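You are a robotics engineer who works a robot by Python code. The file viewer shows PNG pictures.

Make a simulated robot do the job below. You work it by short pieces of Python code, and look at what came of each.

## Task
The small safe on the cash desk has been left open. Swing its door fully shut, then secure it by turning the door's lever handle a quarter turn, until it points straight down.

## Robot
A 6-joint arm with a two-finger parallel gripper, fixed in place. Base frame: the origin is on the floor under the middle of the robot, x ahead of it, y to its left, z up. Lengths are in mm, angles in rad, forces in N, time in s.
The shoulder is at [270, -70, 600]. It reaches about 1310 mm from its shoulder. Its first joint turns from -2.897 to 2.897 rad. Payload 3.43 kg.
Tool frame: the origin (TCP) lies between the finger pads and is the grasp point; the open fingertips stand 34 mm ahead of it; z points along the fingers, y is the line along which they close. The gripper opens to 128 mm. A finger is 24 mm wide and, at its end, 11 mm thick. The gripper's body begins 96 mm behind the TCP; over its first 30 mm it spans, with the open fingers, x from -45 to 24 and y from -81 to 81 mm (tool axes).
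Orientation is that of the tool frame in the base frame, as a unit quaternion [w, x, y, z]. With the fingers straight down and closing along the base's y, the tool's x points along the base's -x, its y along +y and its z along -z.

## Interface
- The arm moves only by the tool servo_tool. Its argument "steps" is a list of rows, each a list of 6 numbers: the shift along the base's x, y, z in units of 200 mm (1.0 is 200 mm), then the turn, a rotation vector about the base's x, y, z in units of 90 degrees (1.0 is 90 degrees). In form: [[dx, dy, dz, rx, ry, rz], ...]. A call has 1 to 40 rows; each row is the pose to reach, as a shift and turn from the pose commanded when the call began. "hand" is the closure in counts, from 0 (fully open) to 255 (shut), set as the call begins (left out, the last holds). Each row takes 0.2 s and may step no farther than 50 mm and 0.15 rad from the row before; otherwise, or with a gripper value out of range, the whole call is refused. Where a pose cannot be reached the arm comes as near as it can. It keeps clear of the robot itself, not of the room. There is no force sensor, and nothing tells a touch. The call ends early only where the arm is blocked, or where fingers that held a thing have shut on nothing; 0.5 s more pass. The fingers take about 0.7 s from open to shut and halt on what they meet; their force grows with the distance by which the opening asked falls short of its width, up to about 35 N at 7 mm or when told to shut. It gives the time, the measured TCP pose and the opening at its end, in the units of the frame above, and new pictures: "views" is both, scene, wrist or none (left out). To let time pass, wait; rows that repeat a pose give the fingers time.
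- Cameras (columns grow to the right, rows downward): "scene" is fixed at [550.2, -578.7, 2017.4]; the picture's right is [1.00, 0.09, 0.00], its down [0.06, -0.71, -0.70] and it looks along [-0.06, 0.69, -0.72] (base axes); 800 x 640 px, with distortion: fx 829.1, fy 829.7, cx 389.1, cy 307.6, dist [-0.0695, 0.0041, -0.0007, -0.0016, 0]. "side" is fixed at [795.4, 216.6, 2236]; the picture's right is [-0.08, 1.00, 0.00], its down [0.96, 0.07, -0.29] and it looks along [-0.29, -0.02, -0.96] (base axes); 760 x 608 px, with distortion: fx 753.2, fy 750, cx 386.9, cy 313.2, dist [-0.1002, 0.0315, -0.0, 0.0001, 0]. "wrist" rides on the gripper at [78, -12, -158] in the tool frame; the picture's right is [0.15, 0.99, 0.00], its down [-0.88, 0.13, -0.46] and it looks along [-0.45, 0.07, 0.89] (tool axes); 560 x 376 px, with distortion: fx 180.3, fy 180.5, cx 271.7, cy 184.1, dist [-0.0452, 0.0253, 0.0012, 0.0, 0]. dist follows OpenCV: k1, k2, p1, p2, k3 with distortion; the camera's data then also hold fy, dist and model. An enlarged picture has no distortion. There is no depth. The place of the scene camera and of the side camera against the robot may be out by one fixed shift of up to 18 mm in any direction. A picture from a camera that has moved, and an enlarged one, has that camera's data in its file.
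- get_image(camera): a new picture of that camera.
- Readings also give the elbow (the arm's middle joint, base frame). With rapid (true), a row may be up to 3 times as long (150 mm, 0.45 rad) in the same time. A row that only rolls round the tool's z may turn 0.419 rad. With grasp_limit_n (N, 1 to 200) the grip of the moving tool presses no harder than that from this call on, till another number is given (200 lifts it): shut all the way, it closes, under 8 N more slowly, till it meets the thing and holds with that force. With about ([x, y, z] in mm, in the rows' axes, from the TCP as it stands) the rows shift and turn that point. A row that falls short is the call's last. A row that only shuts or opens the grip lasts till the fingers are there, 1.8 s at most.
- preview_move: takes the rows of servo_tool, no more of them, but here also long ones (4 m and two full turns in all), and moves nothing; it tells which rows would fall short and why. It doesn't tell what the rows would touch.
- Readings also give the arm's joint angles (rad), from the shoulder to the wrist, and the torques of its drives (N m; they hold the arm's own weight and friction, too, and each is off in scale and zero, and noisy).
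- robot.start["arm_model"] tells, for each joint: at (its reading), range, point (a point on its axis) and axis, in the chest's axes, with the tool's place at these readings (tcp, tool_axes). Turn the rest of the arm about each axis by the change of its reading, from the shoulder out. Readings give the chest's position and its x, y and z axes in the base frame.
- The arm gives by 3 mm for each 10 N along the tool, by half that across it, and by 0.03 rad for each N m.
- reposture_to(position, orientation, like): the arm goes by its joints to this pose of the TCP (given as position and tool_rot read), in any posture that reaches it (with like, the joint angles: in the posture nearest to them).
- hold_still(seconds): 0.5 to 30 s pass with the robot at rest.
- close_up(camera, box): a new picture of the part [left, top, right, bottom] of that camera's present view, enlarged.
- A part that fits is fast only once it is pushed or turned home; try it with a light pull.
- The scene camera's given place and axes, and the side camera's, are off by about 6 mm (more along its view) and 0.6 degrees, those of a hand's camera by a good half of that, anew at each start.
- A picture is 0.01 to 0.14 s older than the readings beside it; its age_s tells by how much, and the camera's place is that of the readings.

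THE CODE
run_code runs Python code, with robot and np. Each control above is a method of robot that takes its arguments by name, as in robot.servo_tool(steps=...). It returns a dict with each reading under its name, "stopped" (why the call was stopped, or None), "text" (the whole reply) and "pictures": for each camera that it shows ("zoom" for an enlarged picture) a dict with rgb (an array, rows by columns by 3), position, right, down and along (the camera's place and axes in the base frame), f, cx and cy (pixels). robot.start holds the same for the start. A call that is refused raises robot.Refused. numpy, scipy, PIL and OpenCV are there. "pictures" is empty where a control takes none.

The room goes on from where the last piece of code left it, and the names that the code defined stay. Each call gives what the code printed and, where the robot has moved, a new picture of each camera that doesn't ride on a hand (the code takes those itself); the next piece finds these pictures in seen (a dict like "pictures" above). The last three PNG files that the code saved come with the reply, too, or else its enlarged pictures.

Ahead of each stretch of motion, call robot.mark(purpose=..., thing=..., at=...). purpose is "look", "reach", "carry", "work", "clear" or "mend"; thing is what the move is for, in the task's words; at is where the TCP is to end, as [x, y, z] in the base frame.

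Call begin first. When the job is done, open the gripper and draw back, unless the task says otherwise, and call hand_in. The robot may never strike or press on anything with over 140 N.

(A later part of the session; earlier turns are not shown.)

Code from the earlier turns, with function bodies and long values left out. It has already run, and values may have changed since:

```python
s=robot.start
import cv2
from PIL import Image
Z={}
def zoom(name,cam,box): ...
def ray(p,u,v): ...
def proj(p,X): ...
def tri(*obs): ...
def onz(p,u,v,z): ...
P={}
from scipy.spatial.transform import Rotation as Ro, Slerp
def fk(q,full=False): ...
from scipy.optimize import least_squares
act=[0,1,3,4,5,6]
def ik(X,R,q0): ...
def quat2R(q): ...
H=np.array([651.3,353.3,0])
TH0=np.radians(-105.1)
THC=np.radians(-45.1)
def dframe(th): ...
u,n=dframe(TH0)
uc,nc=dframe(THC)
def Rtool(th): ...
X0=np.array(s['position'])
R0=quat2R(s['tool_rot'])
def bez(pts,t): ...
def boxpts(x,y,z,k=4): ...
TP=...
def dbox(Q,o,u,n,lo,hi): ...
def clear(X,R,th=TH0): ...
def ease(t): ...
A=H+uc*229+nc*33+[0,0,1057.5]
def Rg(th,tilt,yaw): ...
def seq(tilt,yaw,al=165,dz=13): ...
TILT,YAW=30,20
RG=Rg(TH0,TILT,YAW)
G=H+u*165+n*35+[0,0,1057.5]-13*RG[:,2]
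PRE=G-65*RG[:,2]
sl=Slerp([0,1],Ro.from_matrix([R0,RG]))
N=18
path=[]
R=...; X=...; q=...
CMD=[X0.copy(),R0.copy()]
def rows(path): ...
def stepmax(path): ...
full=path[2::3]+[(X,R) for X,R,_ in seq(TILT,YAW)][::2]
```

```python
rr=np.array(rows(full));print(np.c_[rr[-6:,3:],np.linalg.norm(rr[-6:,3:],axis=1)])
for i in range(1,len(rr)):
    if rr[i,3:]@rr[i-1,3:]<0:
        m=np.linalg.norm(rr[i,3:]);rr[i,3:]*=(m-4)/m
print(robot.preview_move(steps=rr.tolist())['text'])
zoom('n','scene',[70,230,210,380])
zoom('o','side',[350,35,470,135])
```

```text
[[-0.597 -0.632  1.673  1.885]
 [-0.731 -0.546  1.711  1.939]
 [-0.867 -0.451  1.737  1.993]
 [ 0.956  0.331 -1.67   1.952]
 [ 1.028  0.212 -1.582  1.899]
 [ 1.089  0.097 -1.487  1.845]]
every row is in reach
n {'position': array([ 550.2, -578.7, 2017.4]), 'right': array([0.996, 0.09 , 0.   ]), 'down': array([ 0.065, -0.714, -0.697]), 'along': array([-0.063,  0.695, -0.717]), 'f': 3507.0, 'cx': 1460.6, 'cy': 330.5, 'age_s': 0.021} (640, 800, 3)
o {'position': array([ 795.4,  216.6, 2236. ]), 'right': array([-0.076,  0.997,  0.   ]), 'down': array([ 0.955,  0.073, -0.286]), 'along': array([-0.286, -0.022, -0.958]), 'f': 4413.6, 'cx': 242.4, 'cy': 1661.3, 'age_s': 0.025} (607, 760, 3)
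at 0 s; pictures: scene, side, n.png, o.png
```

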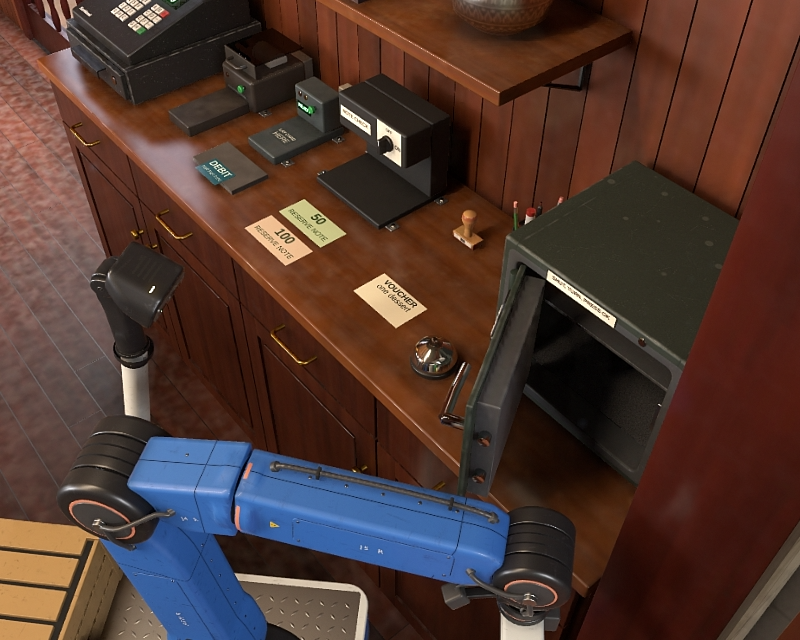

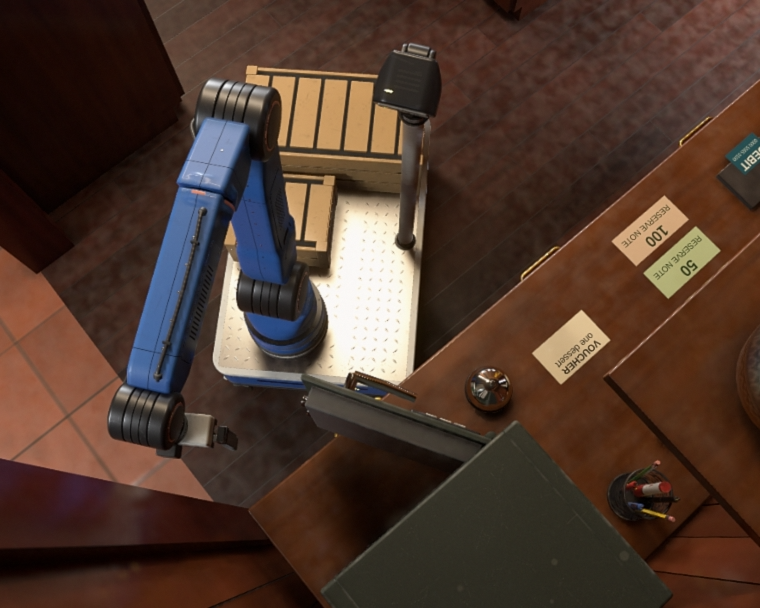

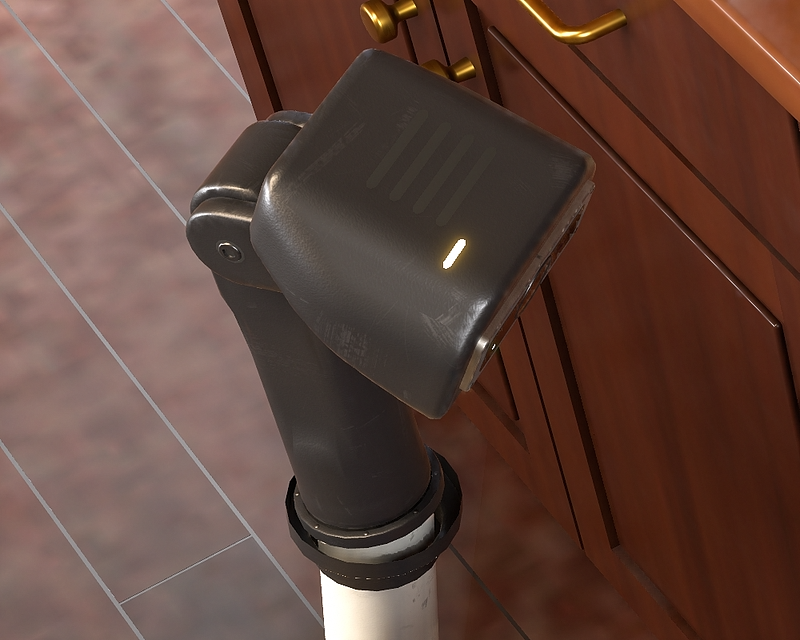

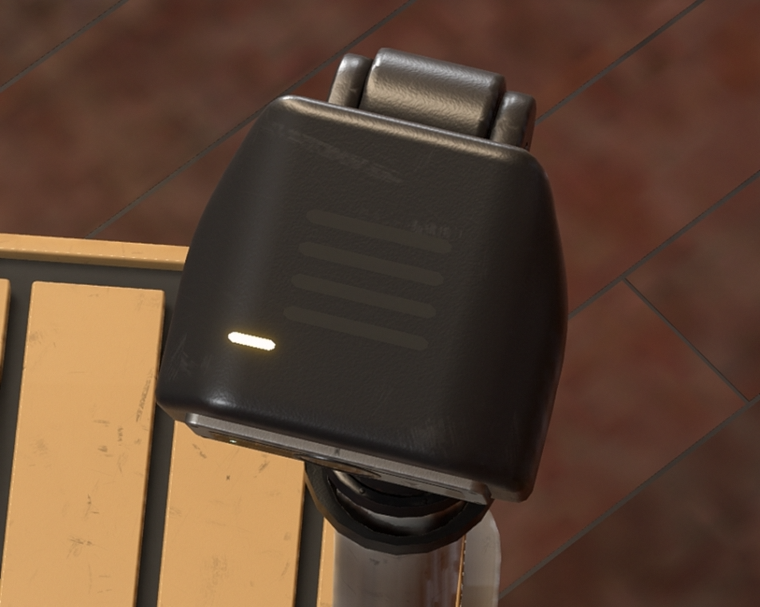

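```python
print(tri(('n',590,160),('o',525,495)),tri(('n',455,253),('o',252,341)))
path=[]
for i in range(1,N+1):
    t=ease(i/N);path.append((bez([X0,[490,-120,970],[440,115,1100],PRE],t),sl(t).as_matrix()))
print(np.min([clear(*p) for p in path],0))
LOG=[]
def go(path,**kw):
    r=robot.servo_tool(steps=rows(path),**kw);LOG.append(r)
    CMD[0],CMD[1]=path[-1][0].copy(),path[-1][1].copy()
    print(r['text']);print('stopped',r['stopped'],'err',np.array(r['position'])-CMD[0],Ro.from_matrix(quat2R(r['tool_rot'])@CMD[1].T).as_rotvec())
    return r
robot.mark(purpose='reach',thing="the safe door's lever handle",at=PRE.tolist())
r=go(path,hand=167,views='wrist')
Z['w1']=r['pictures']['wrist'];Image.fromarray(Z['w1']['rgb']).resize((1120,752)).save('w1.png')
zoom('p','wrist',[180,100,400,248])
```

```text
(array([ 182.094,  241.594, 1228.587]), [5.6, 5.6]) (array([ 162.133,  169.097, 1256.048]), [7.3, 7.3])
[30. 23. 86. 50.]
clock: 5.4
position: [505.2, 195.9, 1096.8]
tool_rot: [0.42, -0.585, 0.626, -0.298]
grip_width: 44.1
joint angles: [-1.515, -0.515, 0.0, 1.983, -1.065, 1.454, 0.019]
joint torques: [0.24, 6.17, -0.11, -15.38, -1.44, -0.09, 0.08]
elbow: [253.9, -314.1, 1119.2]
joints allow a turn about the tool's z of: [2.967, -2.967]
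chest position: [270.7, -1.1, 599.2]
chest axes: [[1.0, 0.0, -0.0011], [0.0, 1.0, 0.001], [0.0011, -0.001, 1.0]]
stopped None err [-1.091  2.006  2.652] [ 0.006  0.    -0.003]
p {'position': array([ 374.7,   97.7, 1169.1]), 'right': array([-0.471, -0.008, -0.882]), 'down': array([-0.494,  0.831,  0.257]), 'along': array([ 0.73 ,  0.557, -0.395]), 'f': 449.1, 'cx': 233.0, 'cy': 214.0, 'age_s': 0.03} (375, 560, 3)
at 5 s; pictures: scene, side, w1.png, p.png
```

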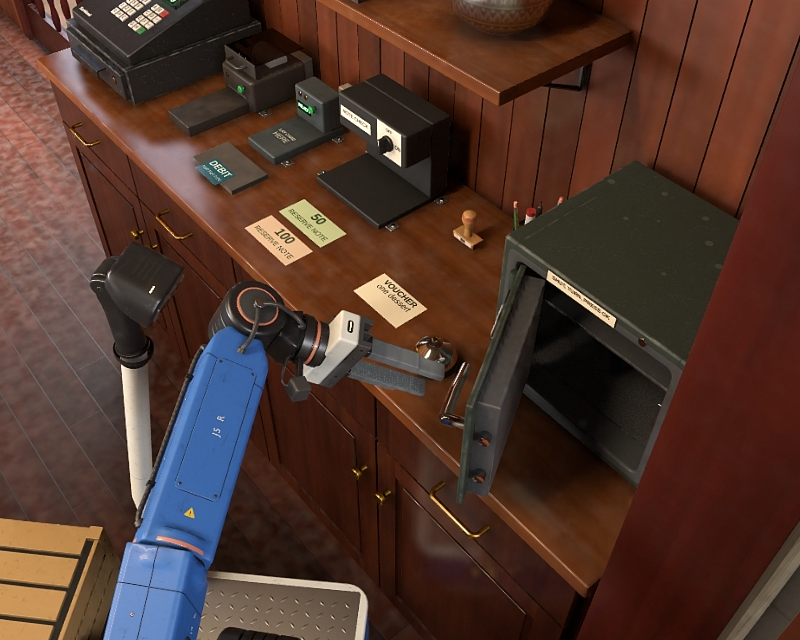

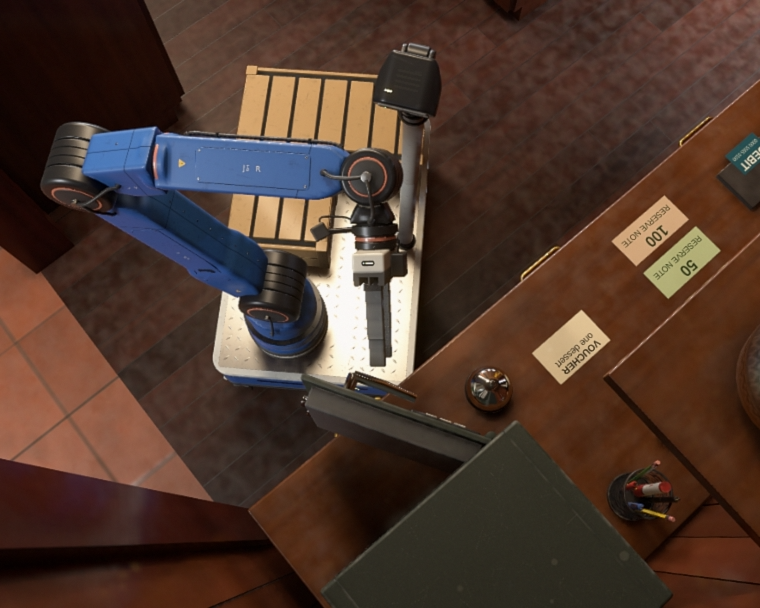

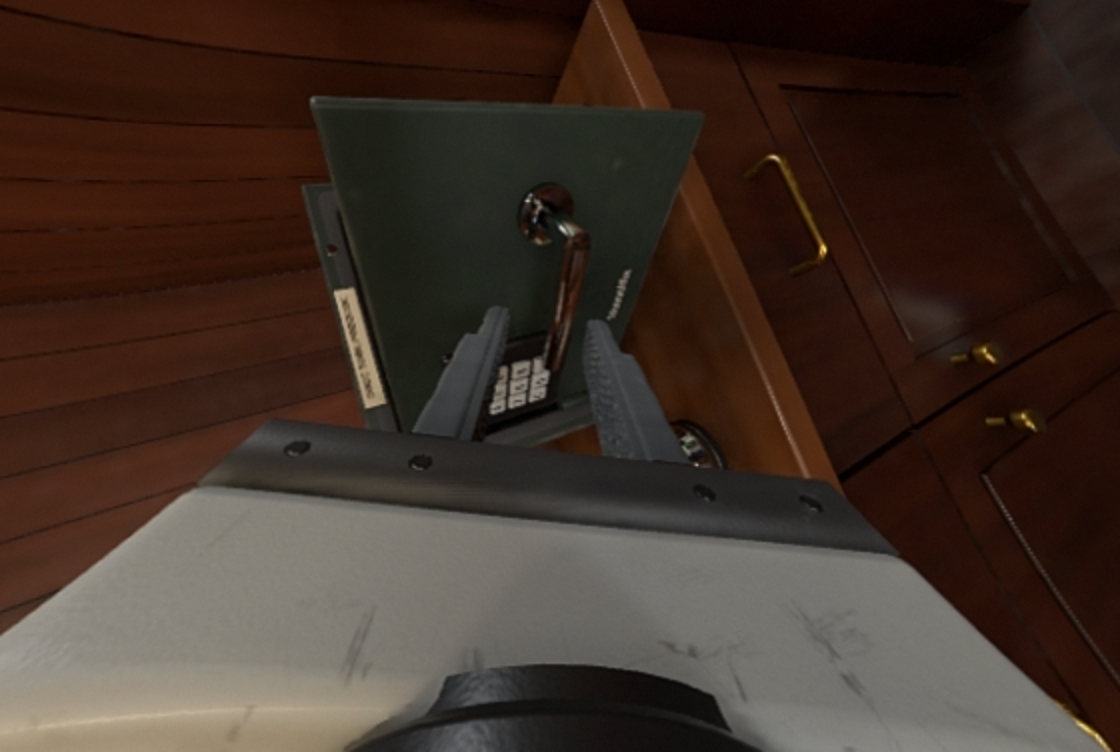

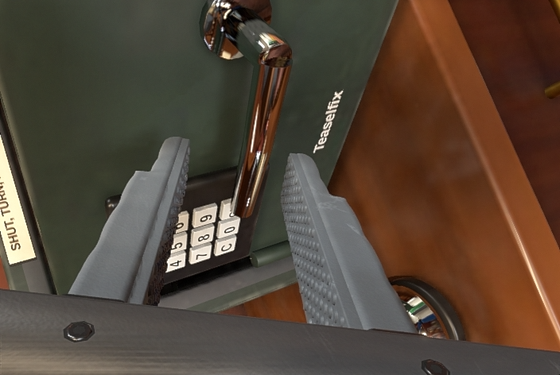

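```python
X1=np.array(r['position']);R1=quat2R(r['tool_rot'])
zoom('q','scene',[385,335,485,435]);zoom('r','side',[330,320,430,410]);zoom('t','wrist',[215,85,345,195])
def overlay(name,pts,out=None,sc=1):
    im=cv2.resize(np.ascontiguousarray(Z[name]['rgb']),None,fx=sc,fy=sc,interpolation=cv2.INTER_CUBIC)
    for i,(x,y) in enumerate(proj(name,pts)):
        c=(int(round((x+.5)*sc-.5)),int(round((y+.5)*sc-.5)))
        cv2.circle(im,c,2,(0,255,0),-1);cv2.putText(im,str(i),(c[0]+4,c[1]-4),0,.4,(0,255,255),1)
    Image.fromarray(im).save((out or name)+'.png')
tips=np.array([[x,y,34] for y in(-22,22) for x in (-12,12)],float)
pts=np.vstack([X1+tips@R1.T,P['levTip'],P['levRoot'],P['doorTop']])
overlay('q',pts);overlay('r',pts);overlay('t',pts,sc=2)
```

```text
q {'position': array([ 550.2, -578.7, 2017.4]), 'right': array([0.996, 0.09 , 0.   ]), 'down': array([ 0.065, -0.714, -0.697]), 'along': array([-0.063,  0.695, -0.717]), 'f': 5290.8, 'cx': 105.9, 'cy': -175.1, 'age_s': 0.041} (640, 800, 3)
r {'position': array([ 795.4,  216.6, 2236. ]), 'right': array([-0.076,  0.997,  0.   ]), 'down': array([ 0.955,  0.073, -0.286]), 'along': array([-0.286, -0.022, -0.958]), 'f': 5046.6, 'cx': 426.3, 'cy': -45.9, 'age_s': 0.045} (607, 760, 3)
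t {'position': array([ 374.7,   97.7, 1169.1]), 'right': array([-0.471, -0.008, -0.882]), 'down': array([-0.494,  0.831,  0.257]), 'along': array([ 0.73 ,  0.557, -0.395]), 'f': 605.7, 'cx': 251.3, 'cy': 338.7, 'age_s': 0.03} (375, 560, 3)
at 5 s; pictures: q.png, r.png, t.png
```

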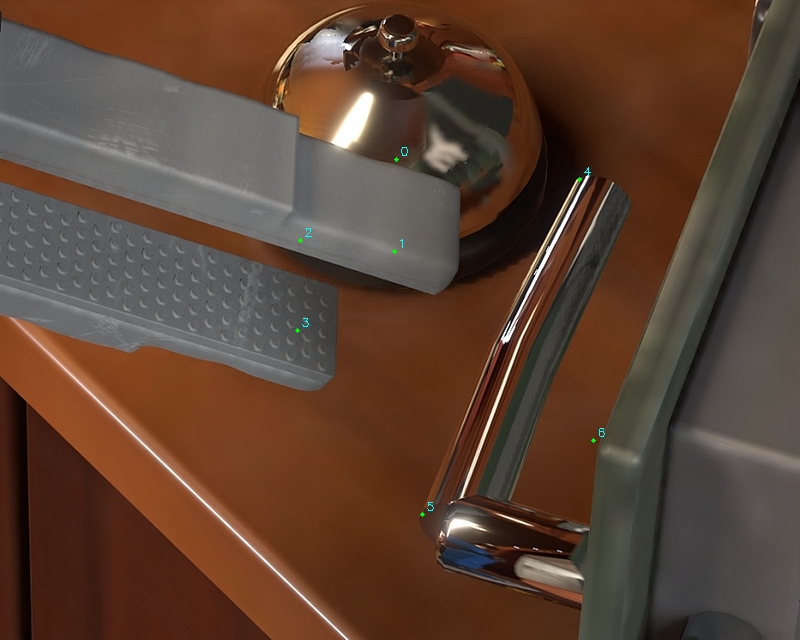

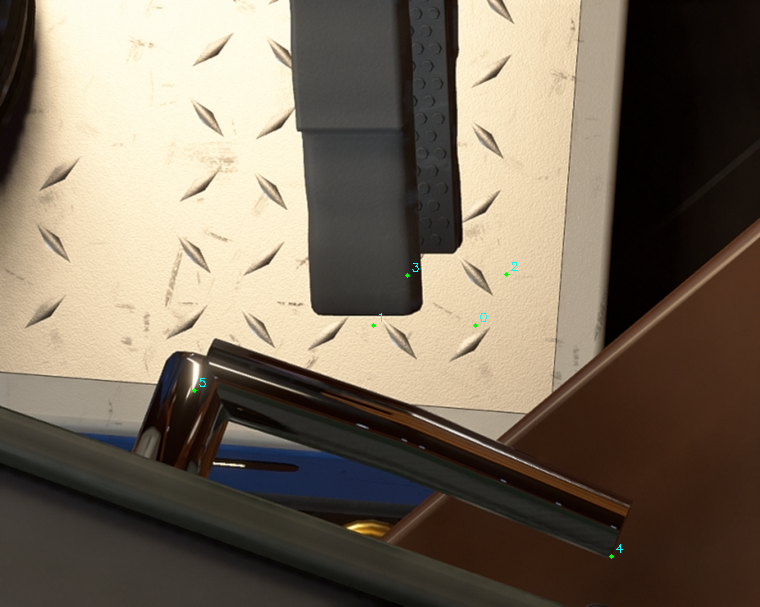

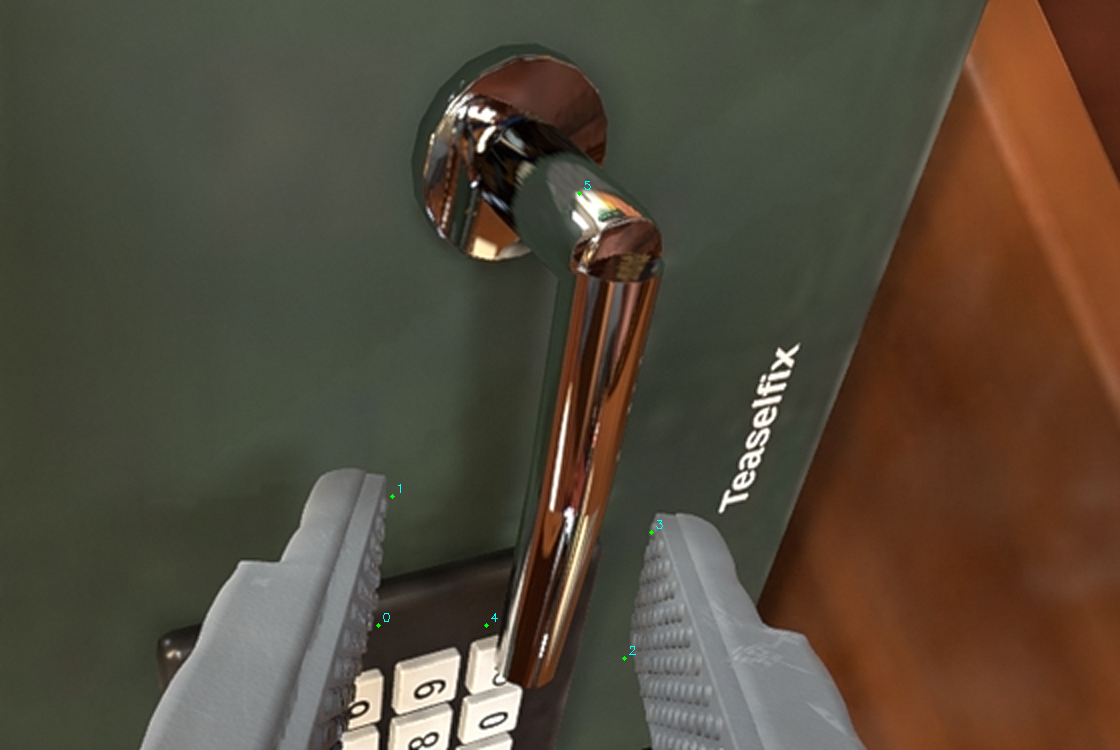

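```python
zoom('u','wrist',[140,30,220,84]);zoom('v','wrist',[300,30,380,84]);zoom('x','scene',[420,455,520,545])
```

```text
u {'position': array([ 374.7,   97.7, 1169.1]), 'right': array([-0.471, -0.008, -0.882]), 'down': array([-0.494,  0.831,  0.257]), 'along': array([ 0.73 ,  0.557, -0.395]), 'f': 1209.1, 'cx': 907.2, 'cy': 1057.1, 'age_s': 0.03} (375, 560, 3)
v {'position': array([ 374.7,   97.7, 1169.1]), 'right': array([-0.471, -0.008, -0.882]), 'down': array([-0.494,  0.831,  0.257]), 'along': array([ 0.73 ,  0.557, -0.395]), 'f': 1204.8, 'cx': -185.6, 'cy': 1053.3, 'age_s': 0.03} (375, 560, 3)
x {'position': array([ 550.2, -578.7, 2017.4]), 'right': array([0.996, 0.09 , 0.   ]), 'down': array([ 0.065, -0.714, -0.697]), 'along': array([-0.063,  0.695, -0.717]), 'f': 5791.8, 'cx': -170.1, 'cy': -1031.6, 'age_s': 0.041} (640, 800, 3)
at 5 s; pictures: u.png, v.png, x.png
```

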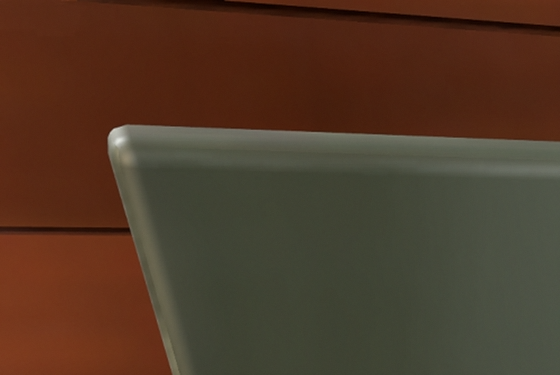

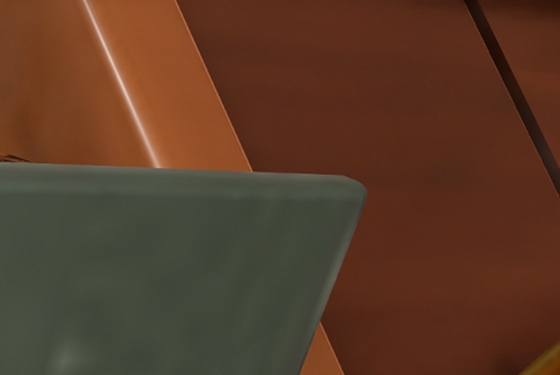

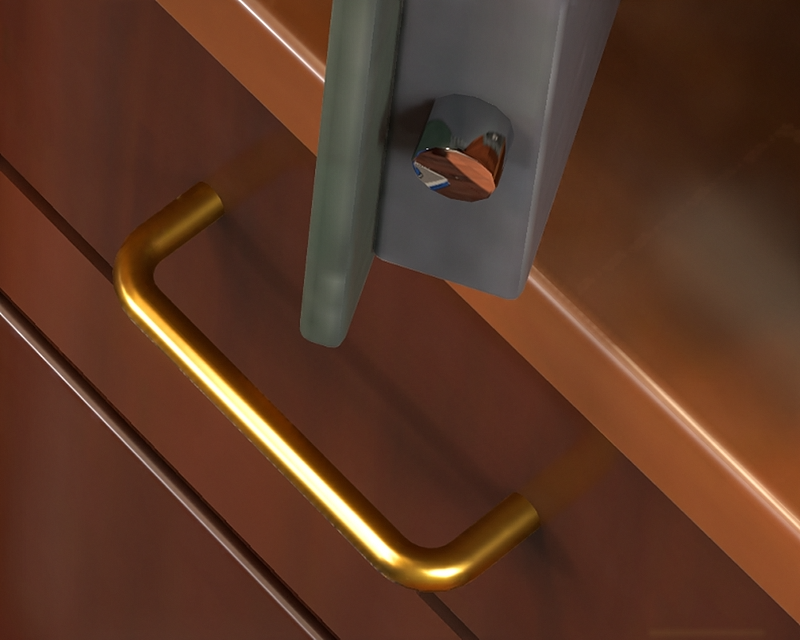

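```python
camof={}
for k in 'a c e h j l n q x scene'.split():camof[k]=('scene',None)
for k in 'b d f g i m o r side'.split():camof[k]=('side',None)
for k in 'k w0'.split():camof[k]=('wrist',R0)
for k in 'p t u v w1'.split():camof[k]=('wrist',R1)
OB=dict(
 hinge=[('e',304,237),('f',413,324)],
 safeTL=[('e',274,73),('f',555,241)],
 seamL=[('e',322,108),('f',486,301)],
 seamR=[('h',492,212),('g',364,490)],
 led=[('h',371,157),('g',476,379),('w1',165.5,124.5)],
 doorTop=[('c',296,220),('d',68,174),('u',118,142)],
 doorBot=[('x',322,343),('v',358,183),('k',432,163)],
 boxTopIn=[('c',417,232),('d',85,332)],
 boxTopOut=[('c',329,207),('d',124,226)],
 boxBotIn=[('x',517,297),('d',153,449),('k',407,269)],
 levTip=[('l',414,92),('m',677,388),('t',263,337)],
 levRoot=[('l',228,500),('m',120,182),('t',303,121)],
 bell=[('q',398,27),('f',420,20)],
 mastled=[('n',455,253),('o',252,341)],
 v1=[('scene',384,273),('side',610,341)],v3=[('scene',396,328),('side',532,352)],
)
KN=[(X1+R1@[-12,22,34],('q',339,288)),(X1+R1@[12,22,34],('q',335,378)),(X1+R1@[12,-22,34],('q',436,295)),
    (X1+R1@[-12,22,34],('r',460,253)),(X1+R1@[0,-27,34],('r',367,315)),
    (X1+R1@[12,-22,34],('t',193,238)),(X1+R1@[12,22,34],('t',328,257))]
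def cor(name,v):
    p=dict(Z[name]);c,Rt=camof[name];i={'scene':0,'side':6,'wrist':12}[c]
    t=v[i:i+3].copy();w_=v[i+3:i+6].copy()
    if c=='wrist':t=Rt@t;w_=Rt@w_
    else:t=t+v[18:21]
    M=Ro.from_rotvec(w_).as_matrix()
    p['position']=p['position']+t
    for k in('right','down','along'):p[k]=M@p[k]
    return p
def miss(X,o,v):
    oo,d=ray(cor(o[0],v),o[1],o[2]);return np.cross(X-oo,d)
def fit():
    sig=np.r_[[5]*3,[.008]*3,[5]*3,[.008]*3,[2.5]*3,[.005]*3,[9]*3]
    def res(v):
        e=[v/sig]
        for k,ob in OB.items():
            X,_=tri(*[(cor(o[0],v),o[1],o[2]) for o in ob])
            e+=[miss(X,o,v)/.8 for o in ob]
        e+=[miss(X,o,v)/.8 for X,o in KN]
        return np.concatenate(e)
    return least_squares(res,np.zeros(21),x_scale=sig,diff_step=None,loss='soft_l1').x
V=fit();print(V.reshape(-1,3))
for k,ob in OB.items():
    P[k],e=tri(*[(cor(o[0],V),o[1],o[2]) for o in ob]);print(k,P[k],e)
print([np.linalg.norm(miss(X,o,V)).round(1) for X,o in KN])
for c,p1,p2,z in [('b',(68,167),(600,352),1170),('d',(74,159),(760,402),1170),('a',(198,392),(312,97),1170),('a',(269,399),(363,128),1160),('side',(516,422),(322,592),1200),('e',(459,225),(779,450),1198)]:
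    A=onz(cor(c,V),*p1,z);B=onz(cor(c,V),*p2,z);print(c,np.degrees(np.arctan2(*(A-B)[1::-1])))
```

```text
[[-1.472 -0.32   0.17 ]
 [ 0.007  0.004  0.006]
 [ 1.383  2.122 -1.854]
 [ 0.004 -0.     0.004]
 [-3.803  0.627  0.444]
 [ 0.001  0.003  0.003]
 [-0.257  6.544 -6.155]]
hinge [ 647.149  366.688 1151.813] [0.3, 0.3]
safeTL [ 631.961  393.187 1200.229] [0.2, 0.2]
seamL [ 647.545  377.303 1199.931] [0.3, 0.3]
seamR [ 857.88   165.748 1199.226] [0.5, 0.5]
led [ 814.182  204.835 1186.642] [0.2, 0.3, 0.2]
doorTop [ 585.424   90.767 1167.211] [0.5, 0.5, 0.3]
doorBot [586.124  89.908 932.377] [0.3, 0.1, 0.2]
boxTopIn [ 625.333   98.31  1156.735] [0.2, 0.2]
boxTopOut [ 596.388  105.555 1157.261] [0.1, 0.1]
boxBotIn [626.141  98.532 942.731] [0.2, 0.4, 0.4]
levTip [ 583.515  259.157 1050.045] [1.1, 0.5, 1.3]
levRoot [ 554.29   155.482 1052.597] [0.6, 0.9, 1.1]
bell [530.868 389.894 962.638] [0.0, 0.0]
mastled [ 157.584  179.967 1250.659] [0.3, 0.3]
v1 [421.299 610.928 902.538] [1.0, 1.0]
v3 [455.922 466.736 902.843] [1.3, 1.3]
[np.float64(0.7), np.float64(0.5), np.float64(0.6), np.float64(1.1), np.float64(0.8), np.float64(0.9), np.float64(0.5)]
b -104.68628924638224
d -105.01905471049612
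a -104.92499797149323
a -104.83120115913346
side 135.06587190081686
e 135.13707141634865
at 5 s; pictures: none, as the robot has not moved
```

```python
H=np.array([647.1,366.7,0]);TH0=np.radians(-104.9);THC=np.radians(-45.0);ZL=1050.5
u,n=dframe(TH0);uc,nc=dframe(THC)
for k in ['doorTop','levTip','levRoot']:print(k,(P[k]-H)@u,(P[k]-H)@n)
AL=163;OUT=34.5;DZ=12
RG=Rg(TH0,TILT,YAW);G=H+u*AL+n*OUT+[0,0,ZL]-DZ*RG[:,2]
CMD[0],CMD[1]=X1.copy(),R1.copy()
d=R1.T@(G-X1);print(G,d)
tp=np.array([[x,y,34] for y in(-33,33) for x in (-12,12)],float)
print('tip out',(G+tp@RG.T-H)@n,'along',(G+tp@RG.T-H)@u)
sl=Slerp([0,1],Ro.from_matrix([R1,RG]))
path=[(bez([X1,G-40*RG[:,2],G],ease(i/6)),sl(ease(i/6)).as_matrix()) for i in range(1,7)]
robot.mark(purpose='reach',thing="the safe door's lever handle",at=G.tolist())
r=go(path,hand=175,views='wrist')
zoom('q2','scene',[400,335,510,445]);zoom('r2','side',[330,330,430,420]);zoom('t2','wrist',[190,70,370,220])
```

```text
doorTop 282.5137005861457 -11.34942117969395
levTip 120.27657430543069 33.79445084006823
levRoot 227.98046251779917 35.378089977221556
[ 561.355  216.597 1056.138] [-11.012  10.928  70.671]
tip out [ 3.651 -3.458 36.651 29.542] along [144.199 166.752 144.199 166.752]
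clock: 7.0
position: [561.2, 216.3, 1054.8]
tool_rot: [0.418, -0.59, 0.623, -0.298]
grip_width: 39.6
joint angles: [-1.302, -0.475, 0.0, 2.044, -1.045, 1.215, -0.009]
joint torques: [-0.27, 3.37, 0.12, -15.62, -1.33, -0.25, 0.03]
elbow: [211.2, -286.4, 1130.5]
joints allow a turn about the tool's z of: [2.967, -2.967]
chest position: [270.7, -1.0, 599.2]
chest axes: [[1.0, 0.0, -0.0011], [0.0, 1.0, 0.0008], [0.0011, -0.0008, 1.0]]
stopped None err [-0.155 -0.297 -1.338] [-0.002  0.003  0.002]
q2 {'position': array([ 550.2, -578.7, 2017.4]), 'right': array([0.996, 0.09 , 0.   ]), 'down': array([ 0.065, -0.714, -0.697]), 'along': array([-0.063,  0.695, -0.717]), 'f': 4804.5, 'cx': 16.3, 'cy': -159.0, 'age_s': 0.03} (640, 800, 3)
r2 {'position': array([ 795.4,  216.6, 2236. ]), 'right': array([-0.076,  0.997,  0.   ]), 'down': array([ 0.955,  0.073, -0.286]), 'along': array([-0.286, -0.022, -0.958]), 'f': 5041.7, 'cx': 426.3, 'cy': -113.1, 'age_s': 0.035} (607, 760, 3)
t2 {'position': array([ 431.9,  117.9, 1128. ]), 'right': array([-0.472, -0.021, -0.881]), 'down': array([-0.502,  0.828,  0.25 ]), 'along': array([ 0.724,  0.56 , -0.402]), 'f': 442.9, 'cx': 259.0, 'cy': 286.3, 'age_s': 0.02} (375, 560, 3)
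at 7 s; pictures: scene, side, q2.png, r2.png, t2.png
```

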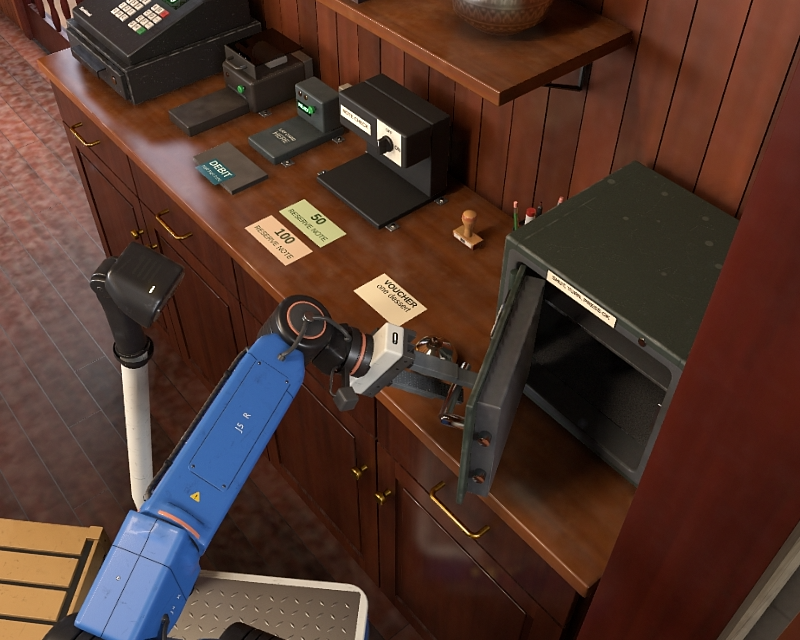

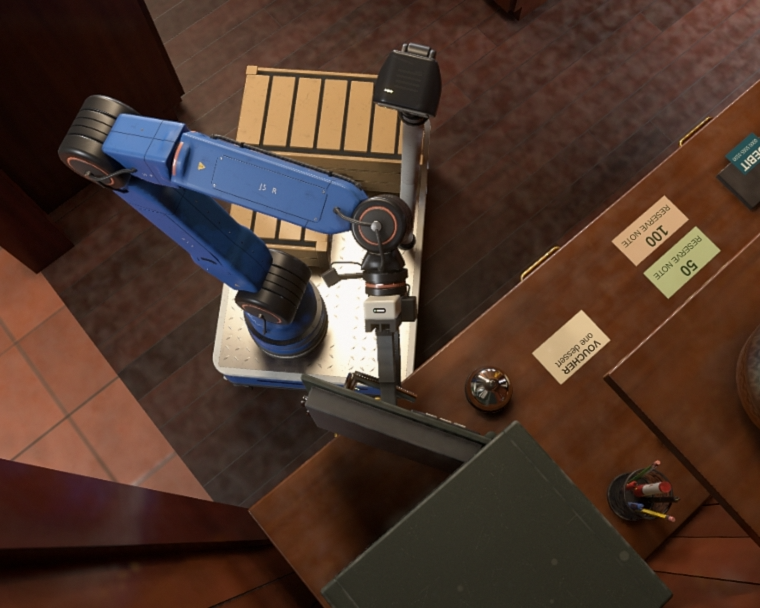

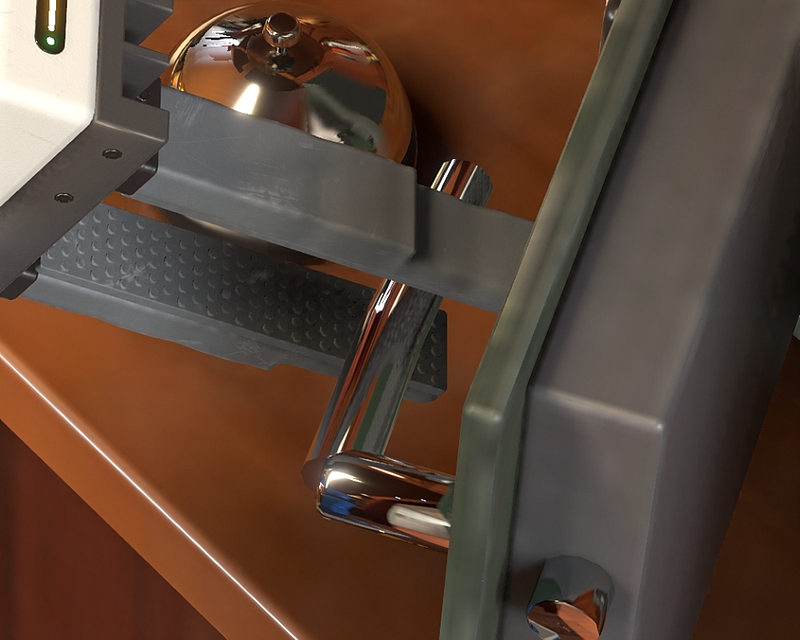

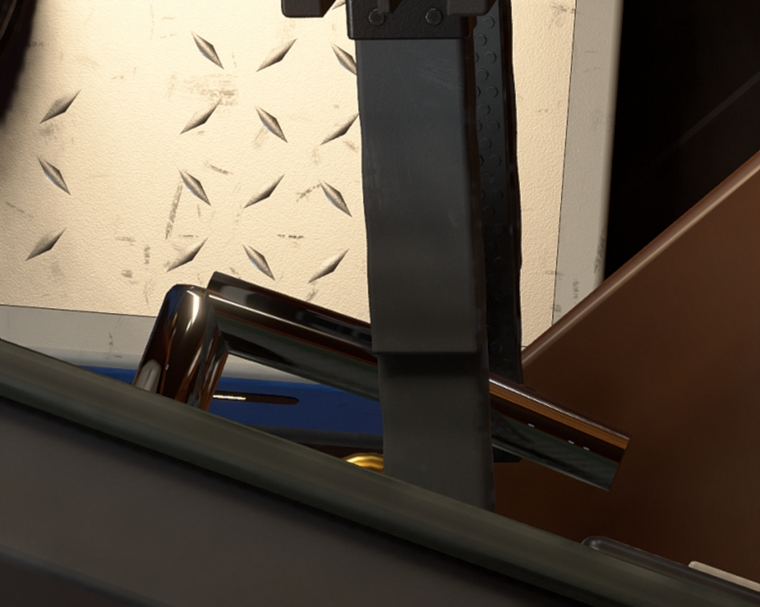

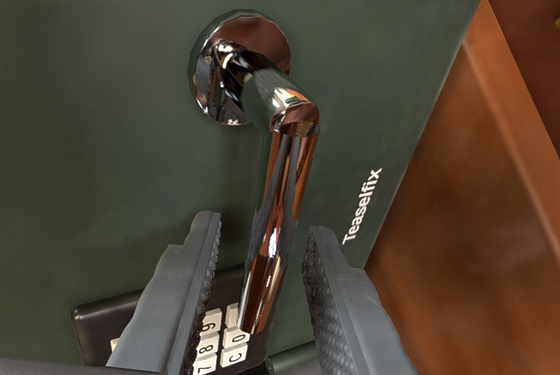

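```python
r=go([tuple(CMD)],hand=255)
def about(X,R,C,ax,a):
    M=Ro.from_rotvec(np.array(ax)*a).as_matrix();return C+M@(X-C),M@R
if 9<r['grip_width']<20:
    Z['wg']=robot.close_up(camera='wrist',box=[190,70,370,220])['pictures']['zoom']
    XG,RG=CMD[0].copy(),CMD[1].copy()
    SW=np.radians(60.5)
    path=[about(XG,RG,H,[0,0,1],SW*ease(i/22)) for i in range(1,23)]
    robot.mark(purpose='work',thing="the safe's door",at=path[-1][0].tolist())
    r=go(path,views='wrist')
    zoom('q3','scene',[490,230,720,500]);zoom('r3','side',[300,400,540,608]);zoom('t3','wrist',[190,70,370,220])
    Image.fromarray(np.vstack([np.hstack([Z['wg']['rgb'],Z['t3']['rgb']]),cv2.resize(r['pictures']['wrist']['rgb'],None,fx=2,fy=2)])).save('t3.png')
```

```text
clock: 7.9
position: [561.2, 216.2, 1054.5]
tool_rot: [0.42, -0.588, 0.624, -0.298]
grip_width: 16.6
joint angles: [-1.302, -0.475, 0.0, 2.046, -1.045, 1.215, -0.003]
joint torques: [0.06, 4.07, -0.08, -15.58, -1.39, -0.26, -0.13]
elbow: [211.2, -286.4, 1130.5]
joints allow a turn about the tool's z of: [2.967, -2.967]
chest position: [270.7, -1.0, 599.2]
chest axes: [[1.0, 0.0, -0.0011], [0.0, 1.0, 0.0009], [0.0011, -0.0009, 1.0]]
stopped None err [-0.155 -0.397 -1.638] [ 0.003  0.    -0.001]
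clock: 12.7
position: [733.2, 215.7, 1055.6]
tool_rot: [-0.515, 0.821, -0.242, 0.043]
grip_width: 16.6
joint angles: [-0.208, -0.253, 0.0, 1.899, 1.047, 1.025, -2.719]
joint torques: [2.64, -4.96, -0.23, -19.14, 1.02, -2.86, -0.17]
elbow: [170.7, -89.0, 1165.4]
joints allow a turn about the tool's z of: [5.585, -0.175]
chest position: [270.5, -1.0, 599.2]
chest axes: [[1.0, -0.0001, -0.0009], [0.0001, 1.0, 0.0007], [0.0009, -0.0007, 1.0]]
stopped None err [-2.32  -2.457 -0.538] [0.007 0.005 0.003]
q3 {'position': array([ 550.2, -578.7, 2017.4]), 'right': array([0.996, 0.09 , 0.   ]), 'down': array([ 0.065, -0.714, -0.697]), 'along': array([-0.063,  0.695, -0.717]), 'f': 1936.1, 'cx': -111.4, 'cy': 183.0, 'age_s': 0.017} (640, 800, 3)
r3 {'position': array([ 795.4,  216.6, 2236. ]), 'right': array([-0.076,  0.997,  0.   ]), 'down': array([ 0.955,  0.073, -0.286]), 'along': array([-0.286, -0.022, -0.958]), 'f': 2130.2, 'cx': 284.2, 'cy': -246.9, 'age_s': 0.021} (607, 760, 3)
t3 {'position': array([ 754.2,   55.2, 1125.9]), 'right': array([-0.22 , -0.412, -0.884]), 'down': array([-0.967, -0.032,  0.255]), 'along': array([-0.133,  0.911, -0.391]), 'f': 442.9, 'cx': 259.0, 'cy': 286.3, 'age_s': 0.039} (375, 560, 3)
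at 13 s; pictures: scene, side, q3.png, r3.png, t3.png
```

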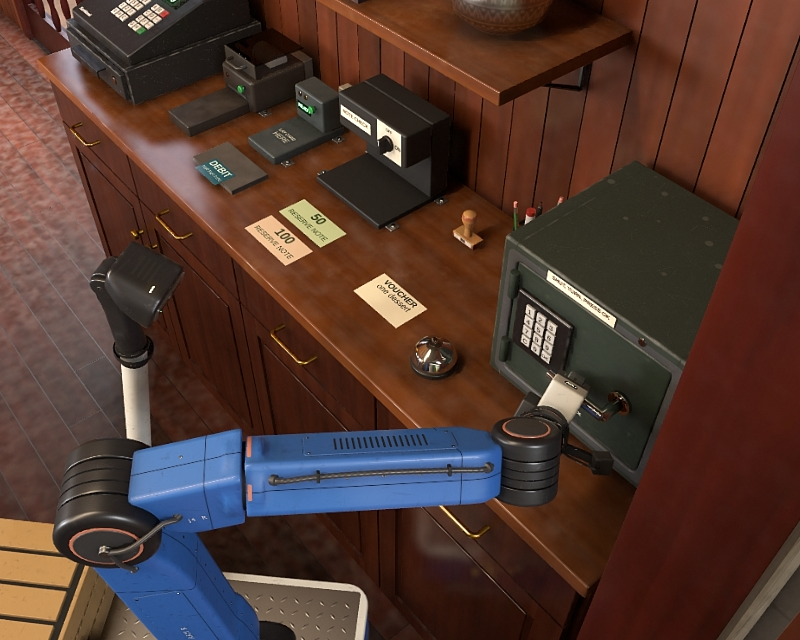

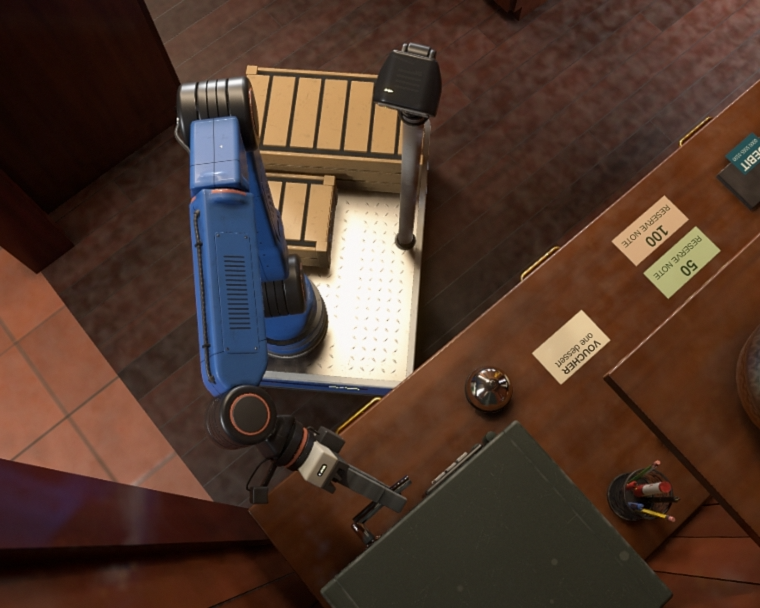

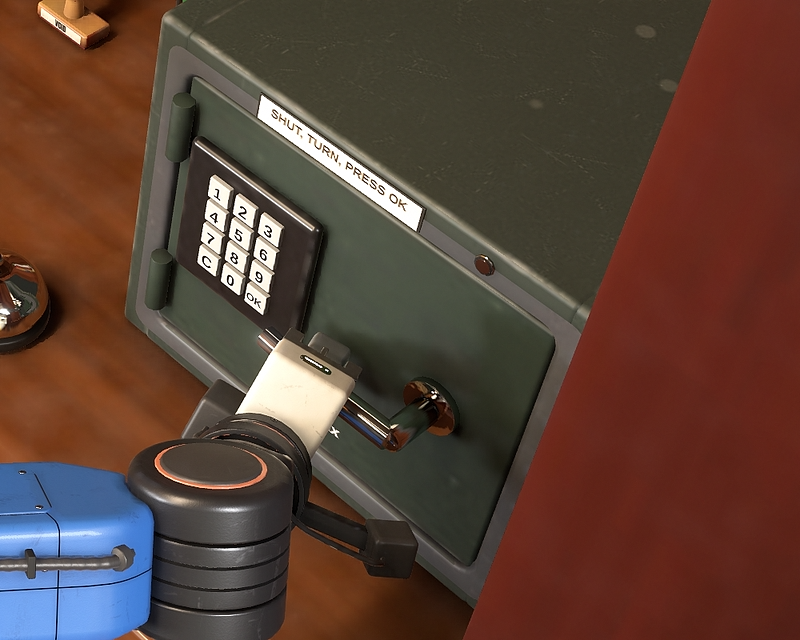

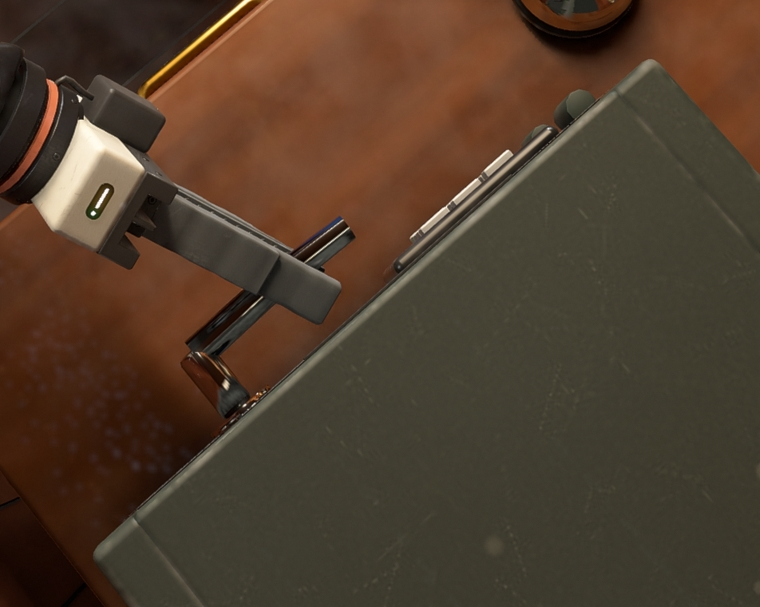

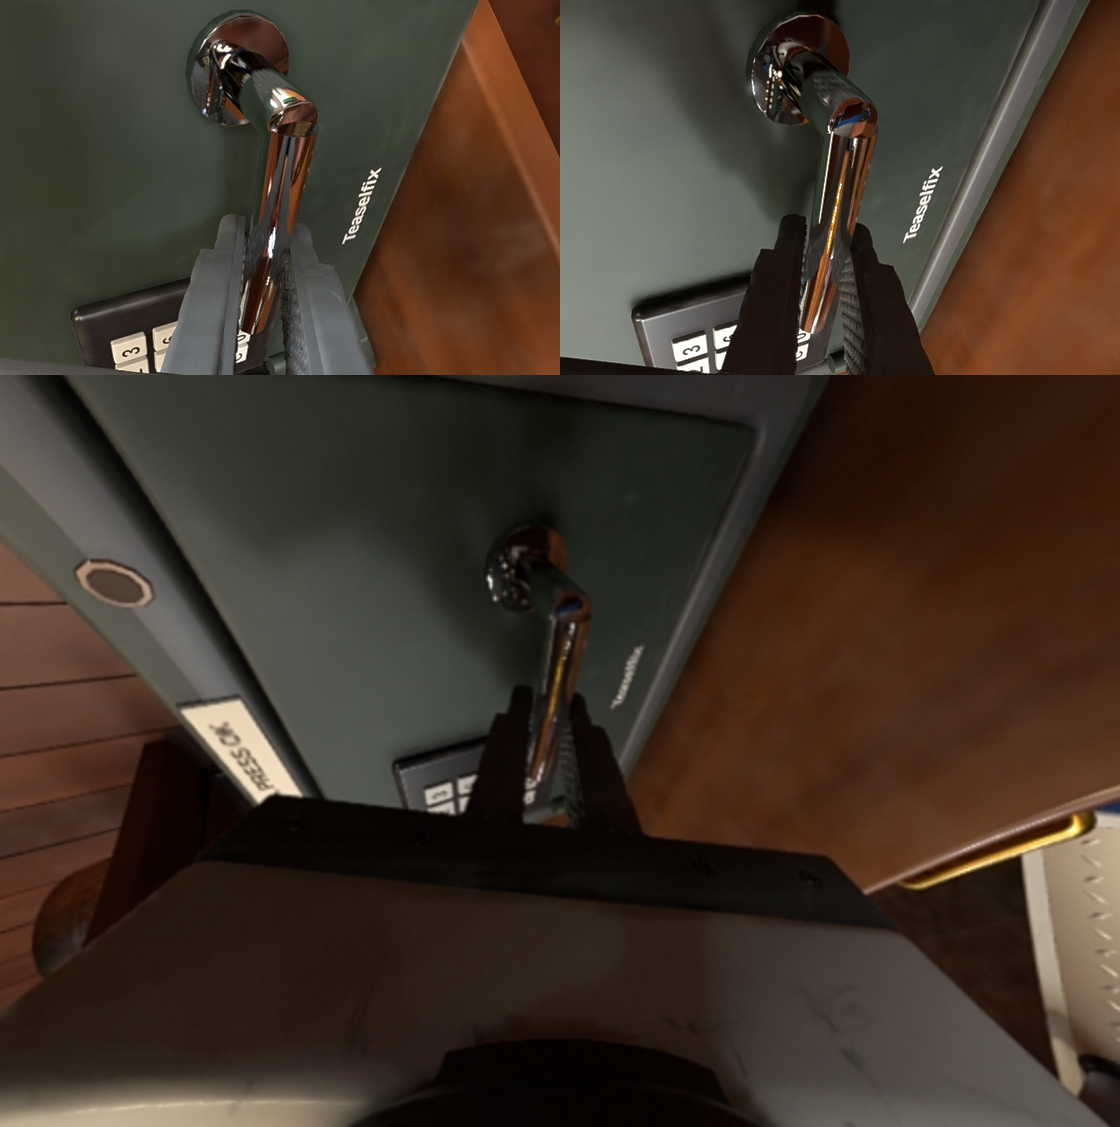

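```python
zoom('q4','scene',[575,355,685,480]);zoom('r4','side',[335,465,435,565])
camof['q4']=('scene',None);camof['r4']=('side',None)
pts=np.array([about(P[k],np.eye(3),H,[0,0,1],THC-TH0)[0] for k in['levRoot','levTip','doorTop','doorBot']]);print(pts)
pts=np.vstack([pts,H+uc*228-nc*6+[0,0,ZL]])
for k in('q4','r4'):
    Z[k+'c']=cor(k,V);overlay(k+'c',pts,out=k)
A=H+uc*228.3+nc*35+[0,0,ZL+.7]
XS,RS=CMD[0].copy(),CMD[1].copy()
path=[about(XS,RS,A,nc,np.radians(91)*ease(i/18)) for i in range(1,19)]
q=np.array(r['joint angles'])
for X,R in path:
    q,e=ik(X,R,q);print(X.round(),q[act].round(2),clear(X,R,THC))
print(stepmax(path),robot.preview_move(steps=rows(path))['text'])
```

```text
q4 {'position': array([ 550.2, -578.7, 2017.4]), 'right': array([0.996, 0.09 , 0.   ]), 'down': array([ 0.065, -0.714, -0.697]), 'along': array([-0.063,  0.695, -0.717]), 'f': 4174.8, 'cx': -826.2, 'cy': -239.9, 'age_s': 0.017} (640, 800, 3)
r4 {'position': array([ 795.4,  216.6, 2236. ]), 'right': array([-0.076,  0.997,  0.   ]), 'down': array([ 0.955,  0.073, -0.286]), 'along': array([-0.286, -0.022, -0.958]), 'f': 4447.1, 'cx': 391.4, 'cy': -903.8, 'age_s': 0.021} (607, 760, 3)
[[ 783.29   180.477 1052.597]
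 [ 708.252  257.755 1050.045]
 [ 854.893  174.958 1167.211]
 [ 855.987  175.133  932.377]]
[ 735.  218. 1054.] [-0.22 -0.25  1.9   1.01  1.   -2.73] [ 0.  0. 61. 87.]
[ 735.  218. 1050.] [-0.24 -0.26  1.9   0.97  0.97 -2.74] [ 0.  0. 57. 91.]
[ 736.  218. 1046.] [-0.26 -0.27  1.9   0.92  0.93 -2.76] [ 0.  0. 54. 97.]
[ 736.  218. 1041.] [-0.28 -0.28  1.91  0.86  0.88 -2.77] [  0.   0.  49. 104.]
[ 737.  217. 1035.] [-0.31 -0.29  1.92  0.79  0.82 -2.79] [  0.   0.  43. 113.]
[ 738.  215. 1029.] [-0.34 -0.3   1.93  0.7   0.76 -2.8 ] [  0.   0.  39. 124.]
[ 740.  213. 1023.] [-0.38 -0.31  1.95  0.6   0.7  -2.79] [  0.   0.  35. 136.]
[ 743.  211. 1017.] [-0.41 -0.32  1.97  0.49  0.63 -2.78] [  0.   0.  32. 148.]
[ 746.  208. 1011.] [-0.44 -0.32  1.99  0.36  0.57 -2.75] [  0.   0.  31. 158.]
[ 749.  204. 1006.] [-0.48 -0.33  2.01  0.2   0.5  -2.7 ] [  0.   0.  32. 160.]
[ 753.  200. 1002.] [-0.51 -0.34  2.03  0.03  0.45 -2.62] [  0.   0.  34. 149.]
[757. 196. 998.] [-0.53 -0.34  2.06 -0.17  0.4  -2.51] [  0.   0.  37. 139.]
[761. 192. 995.] [-0.55 -0.34  2.08 -0.38  0.37 -2.38] [  0.   4.  42. 130.]
[765. 189. 993.] [-0.57 -0.34  2.1  -0.61  0.34 -2.24] [  0.   4.  47. 122.]
[769. 185. 992.] [-0.58 -0.34  2.12 -0.82  0.33 -2.1 ] [  0.   9.  52. 116.]
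[772. 182. 991.] [-0.59 -0.34  2.14 -1.    0.33 -1.98] [  0.  16.  57. 110.]
[774. 180. 991.] [-0.6  -0.34  2.15 -1.14  0.34 -1.88] [  0.  21.  61. 107.]
[776. 178. 990.] [-0.6  -0.34  2.16 -1.24  0.34 -1.82] [  0.  26.  60. 104.]
(np.float64(7.099279713320314), 0.11655878550527296) every row is in reach
at 13 s; pictures: scene, side, q4.png, r4.png
```

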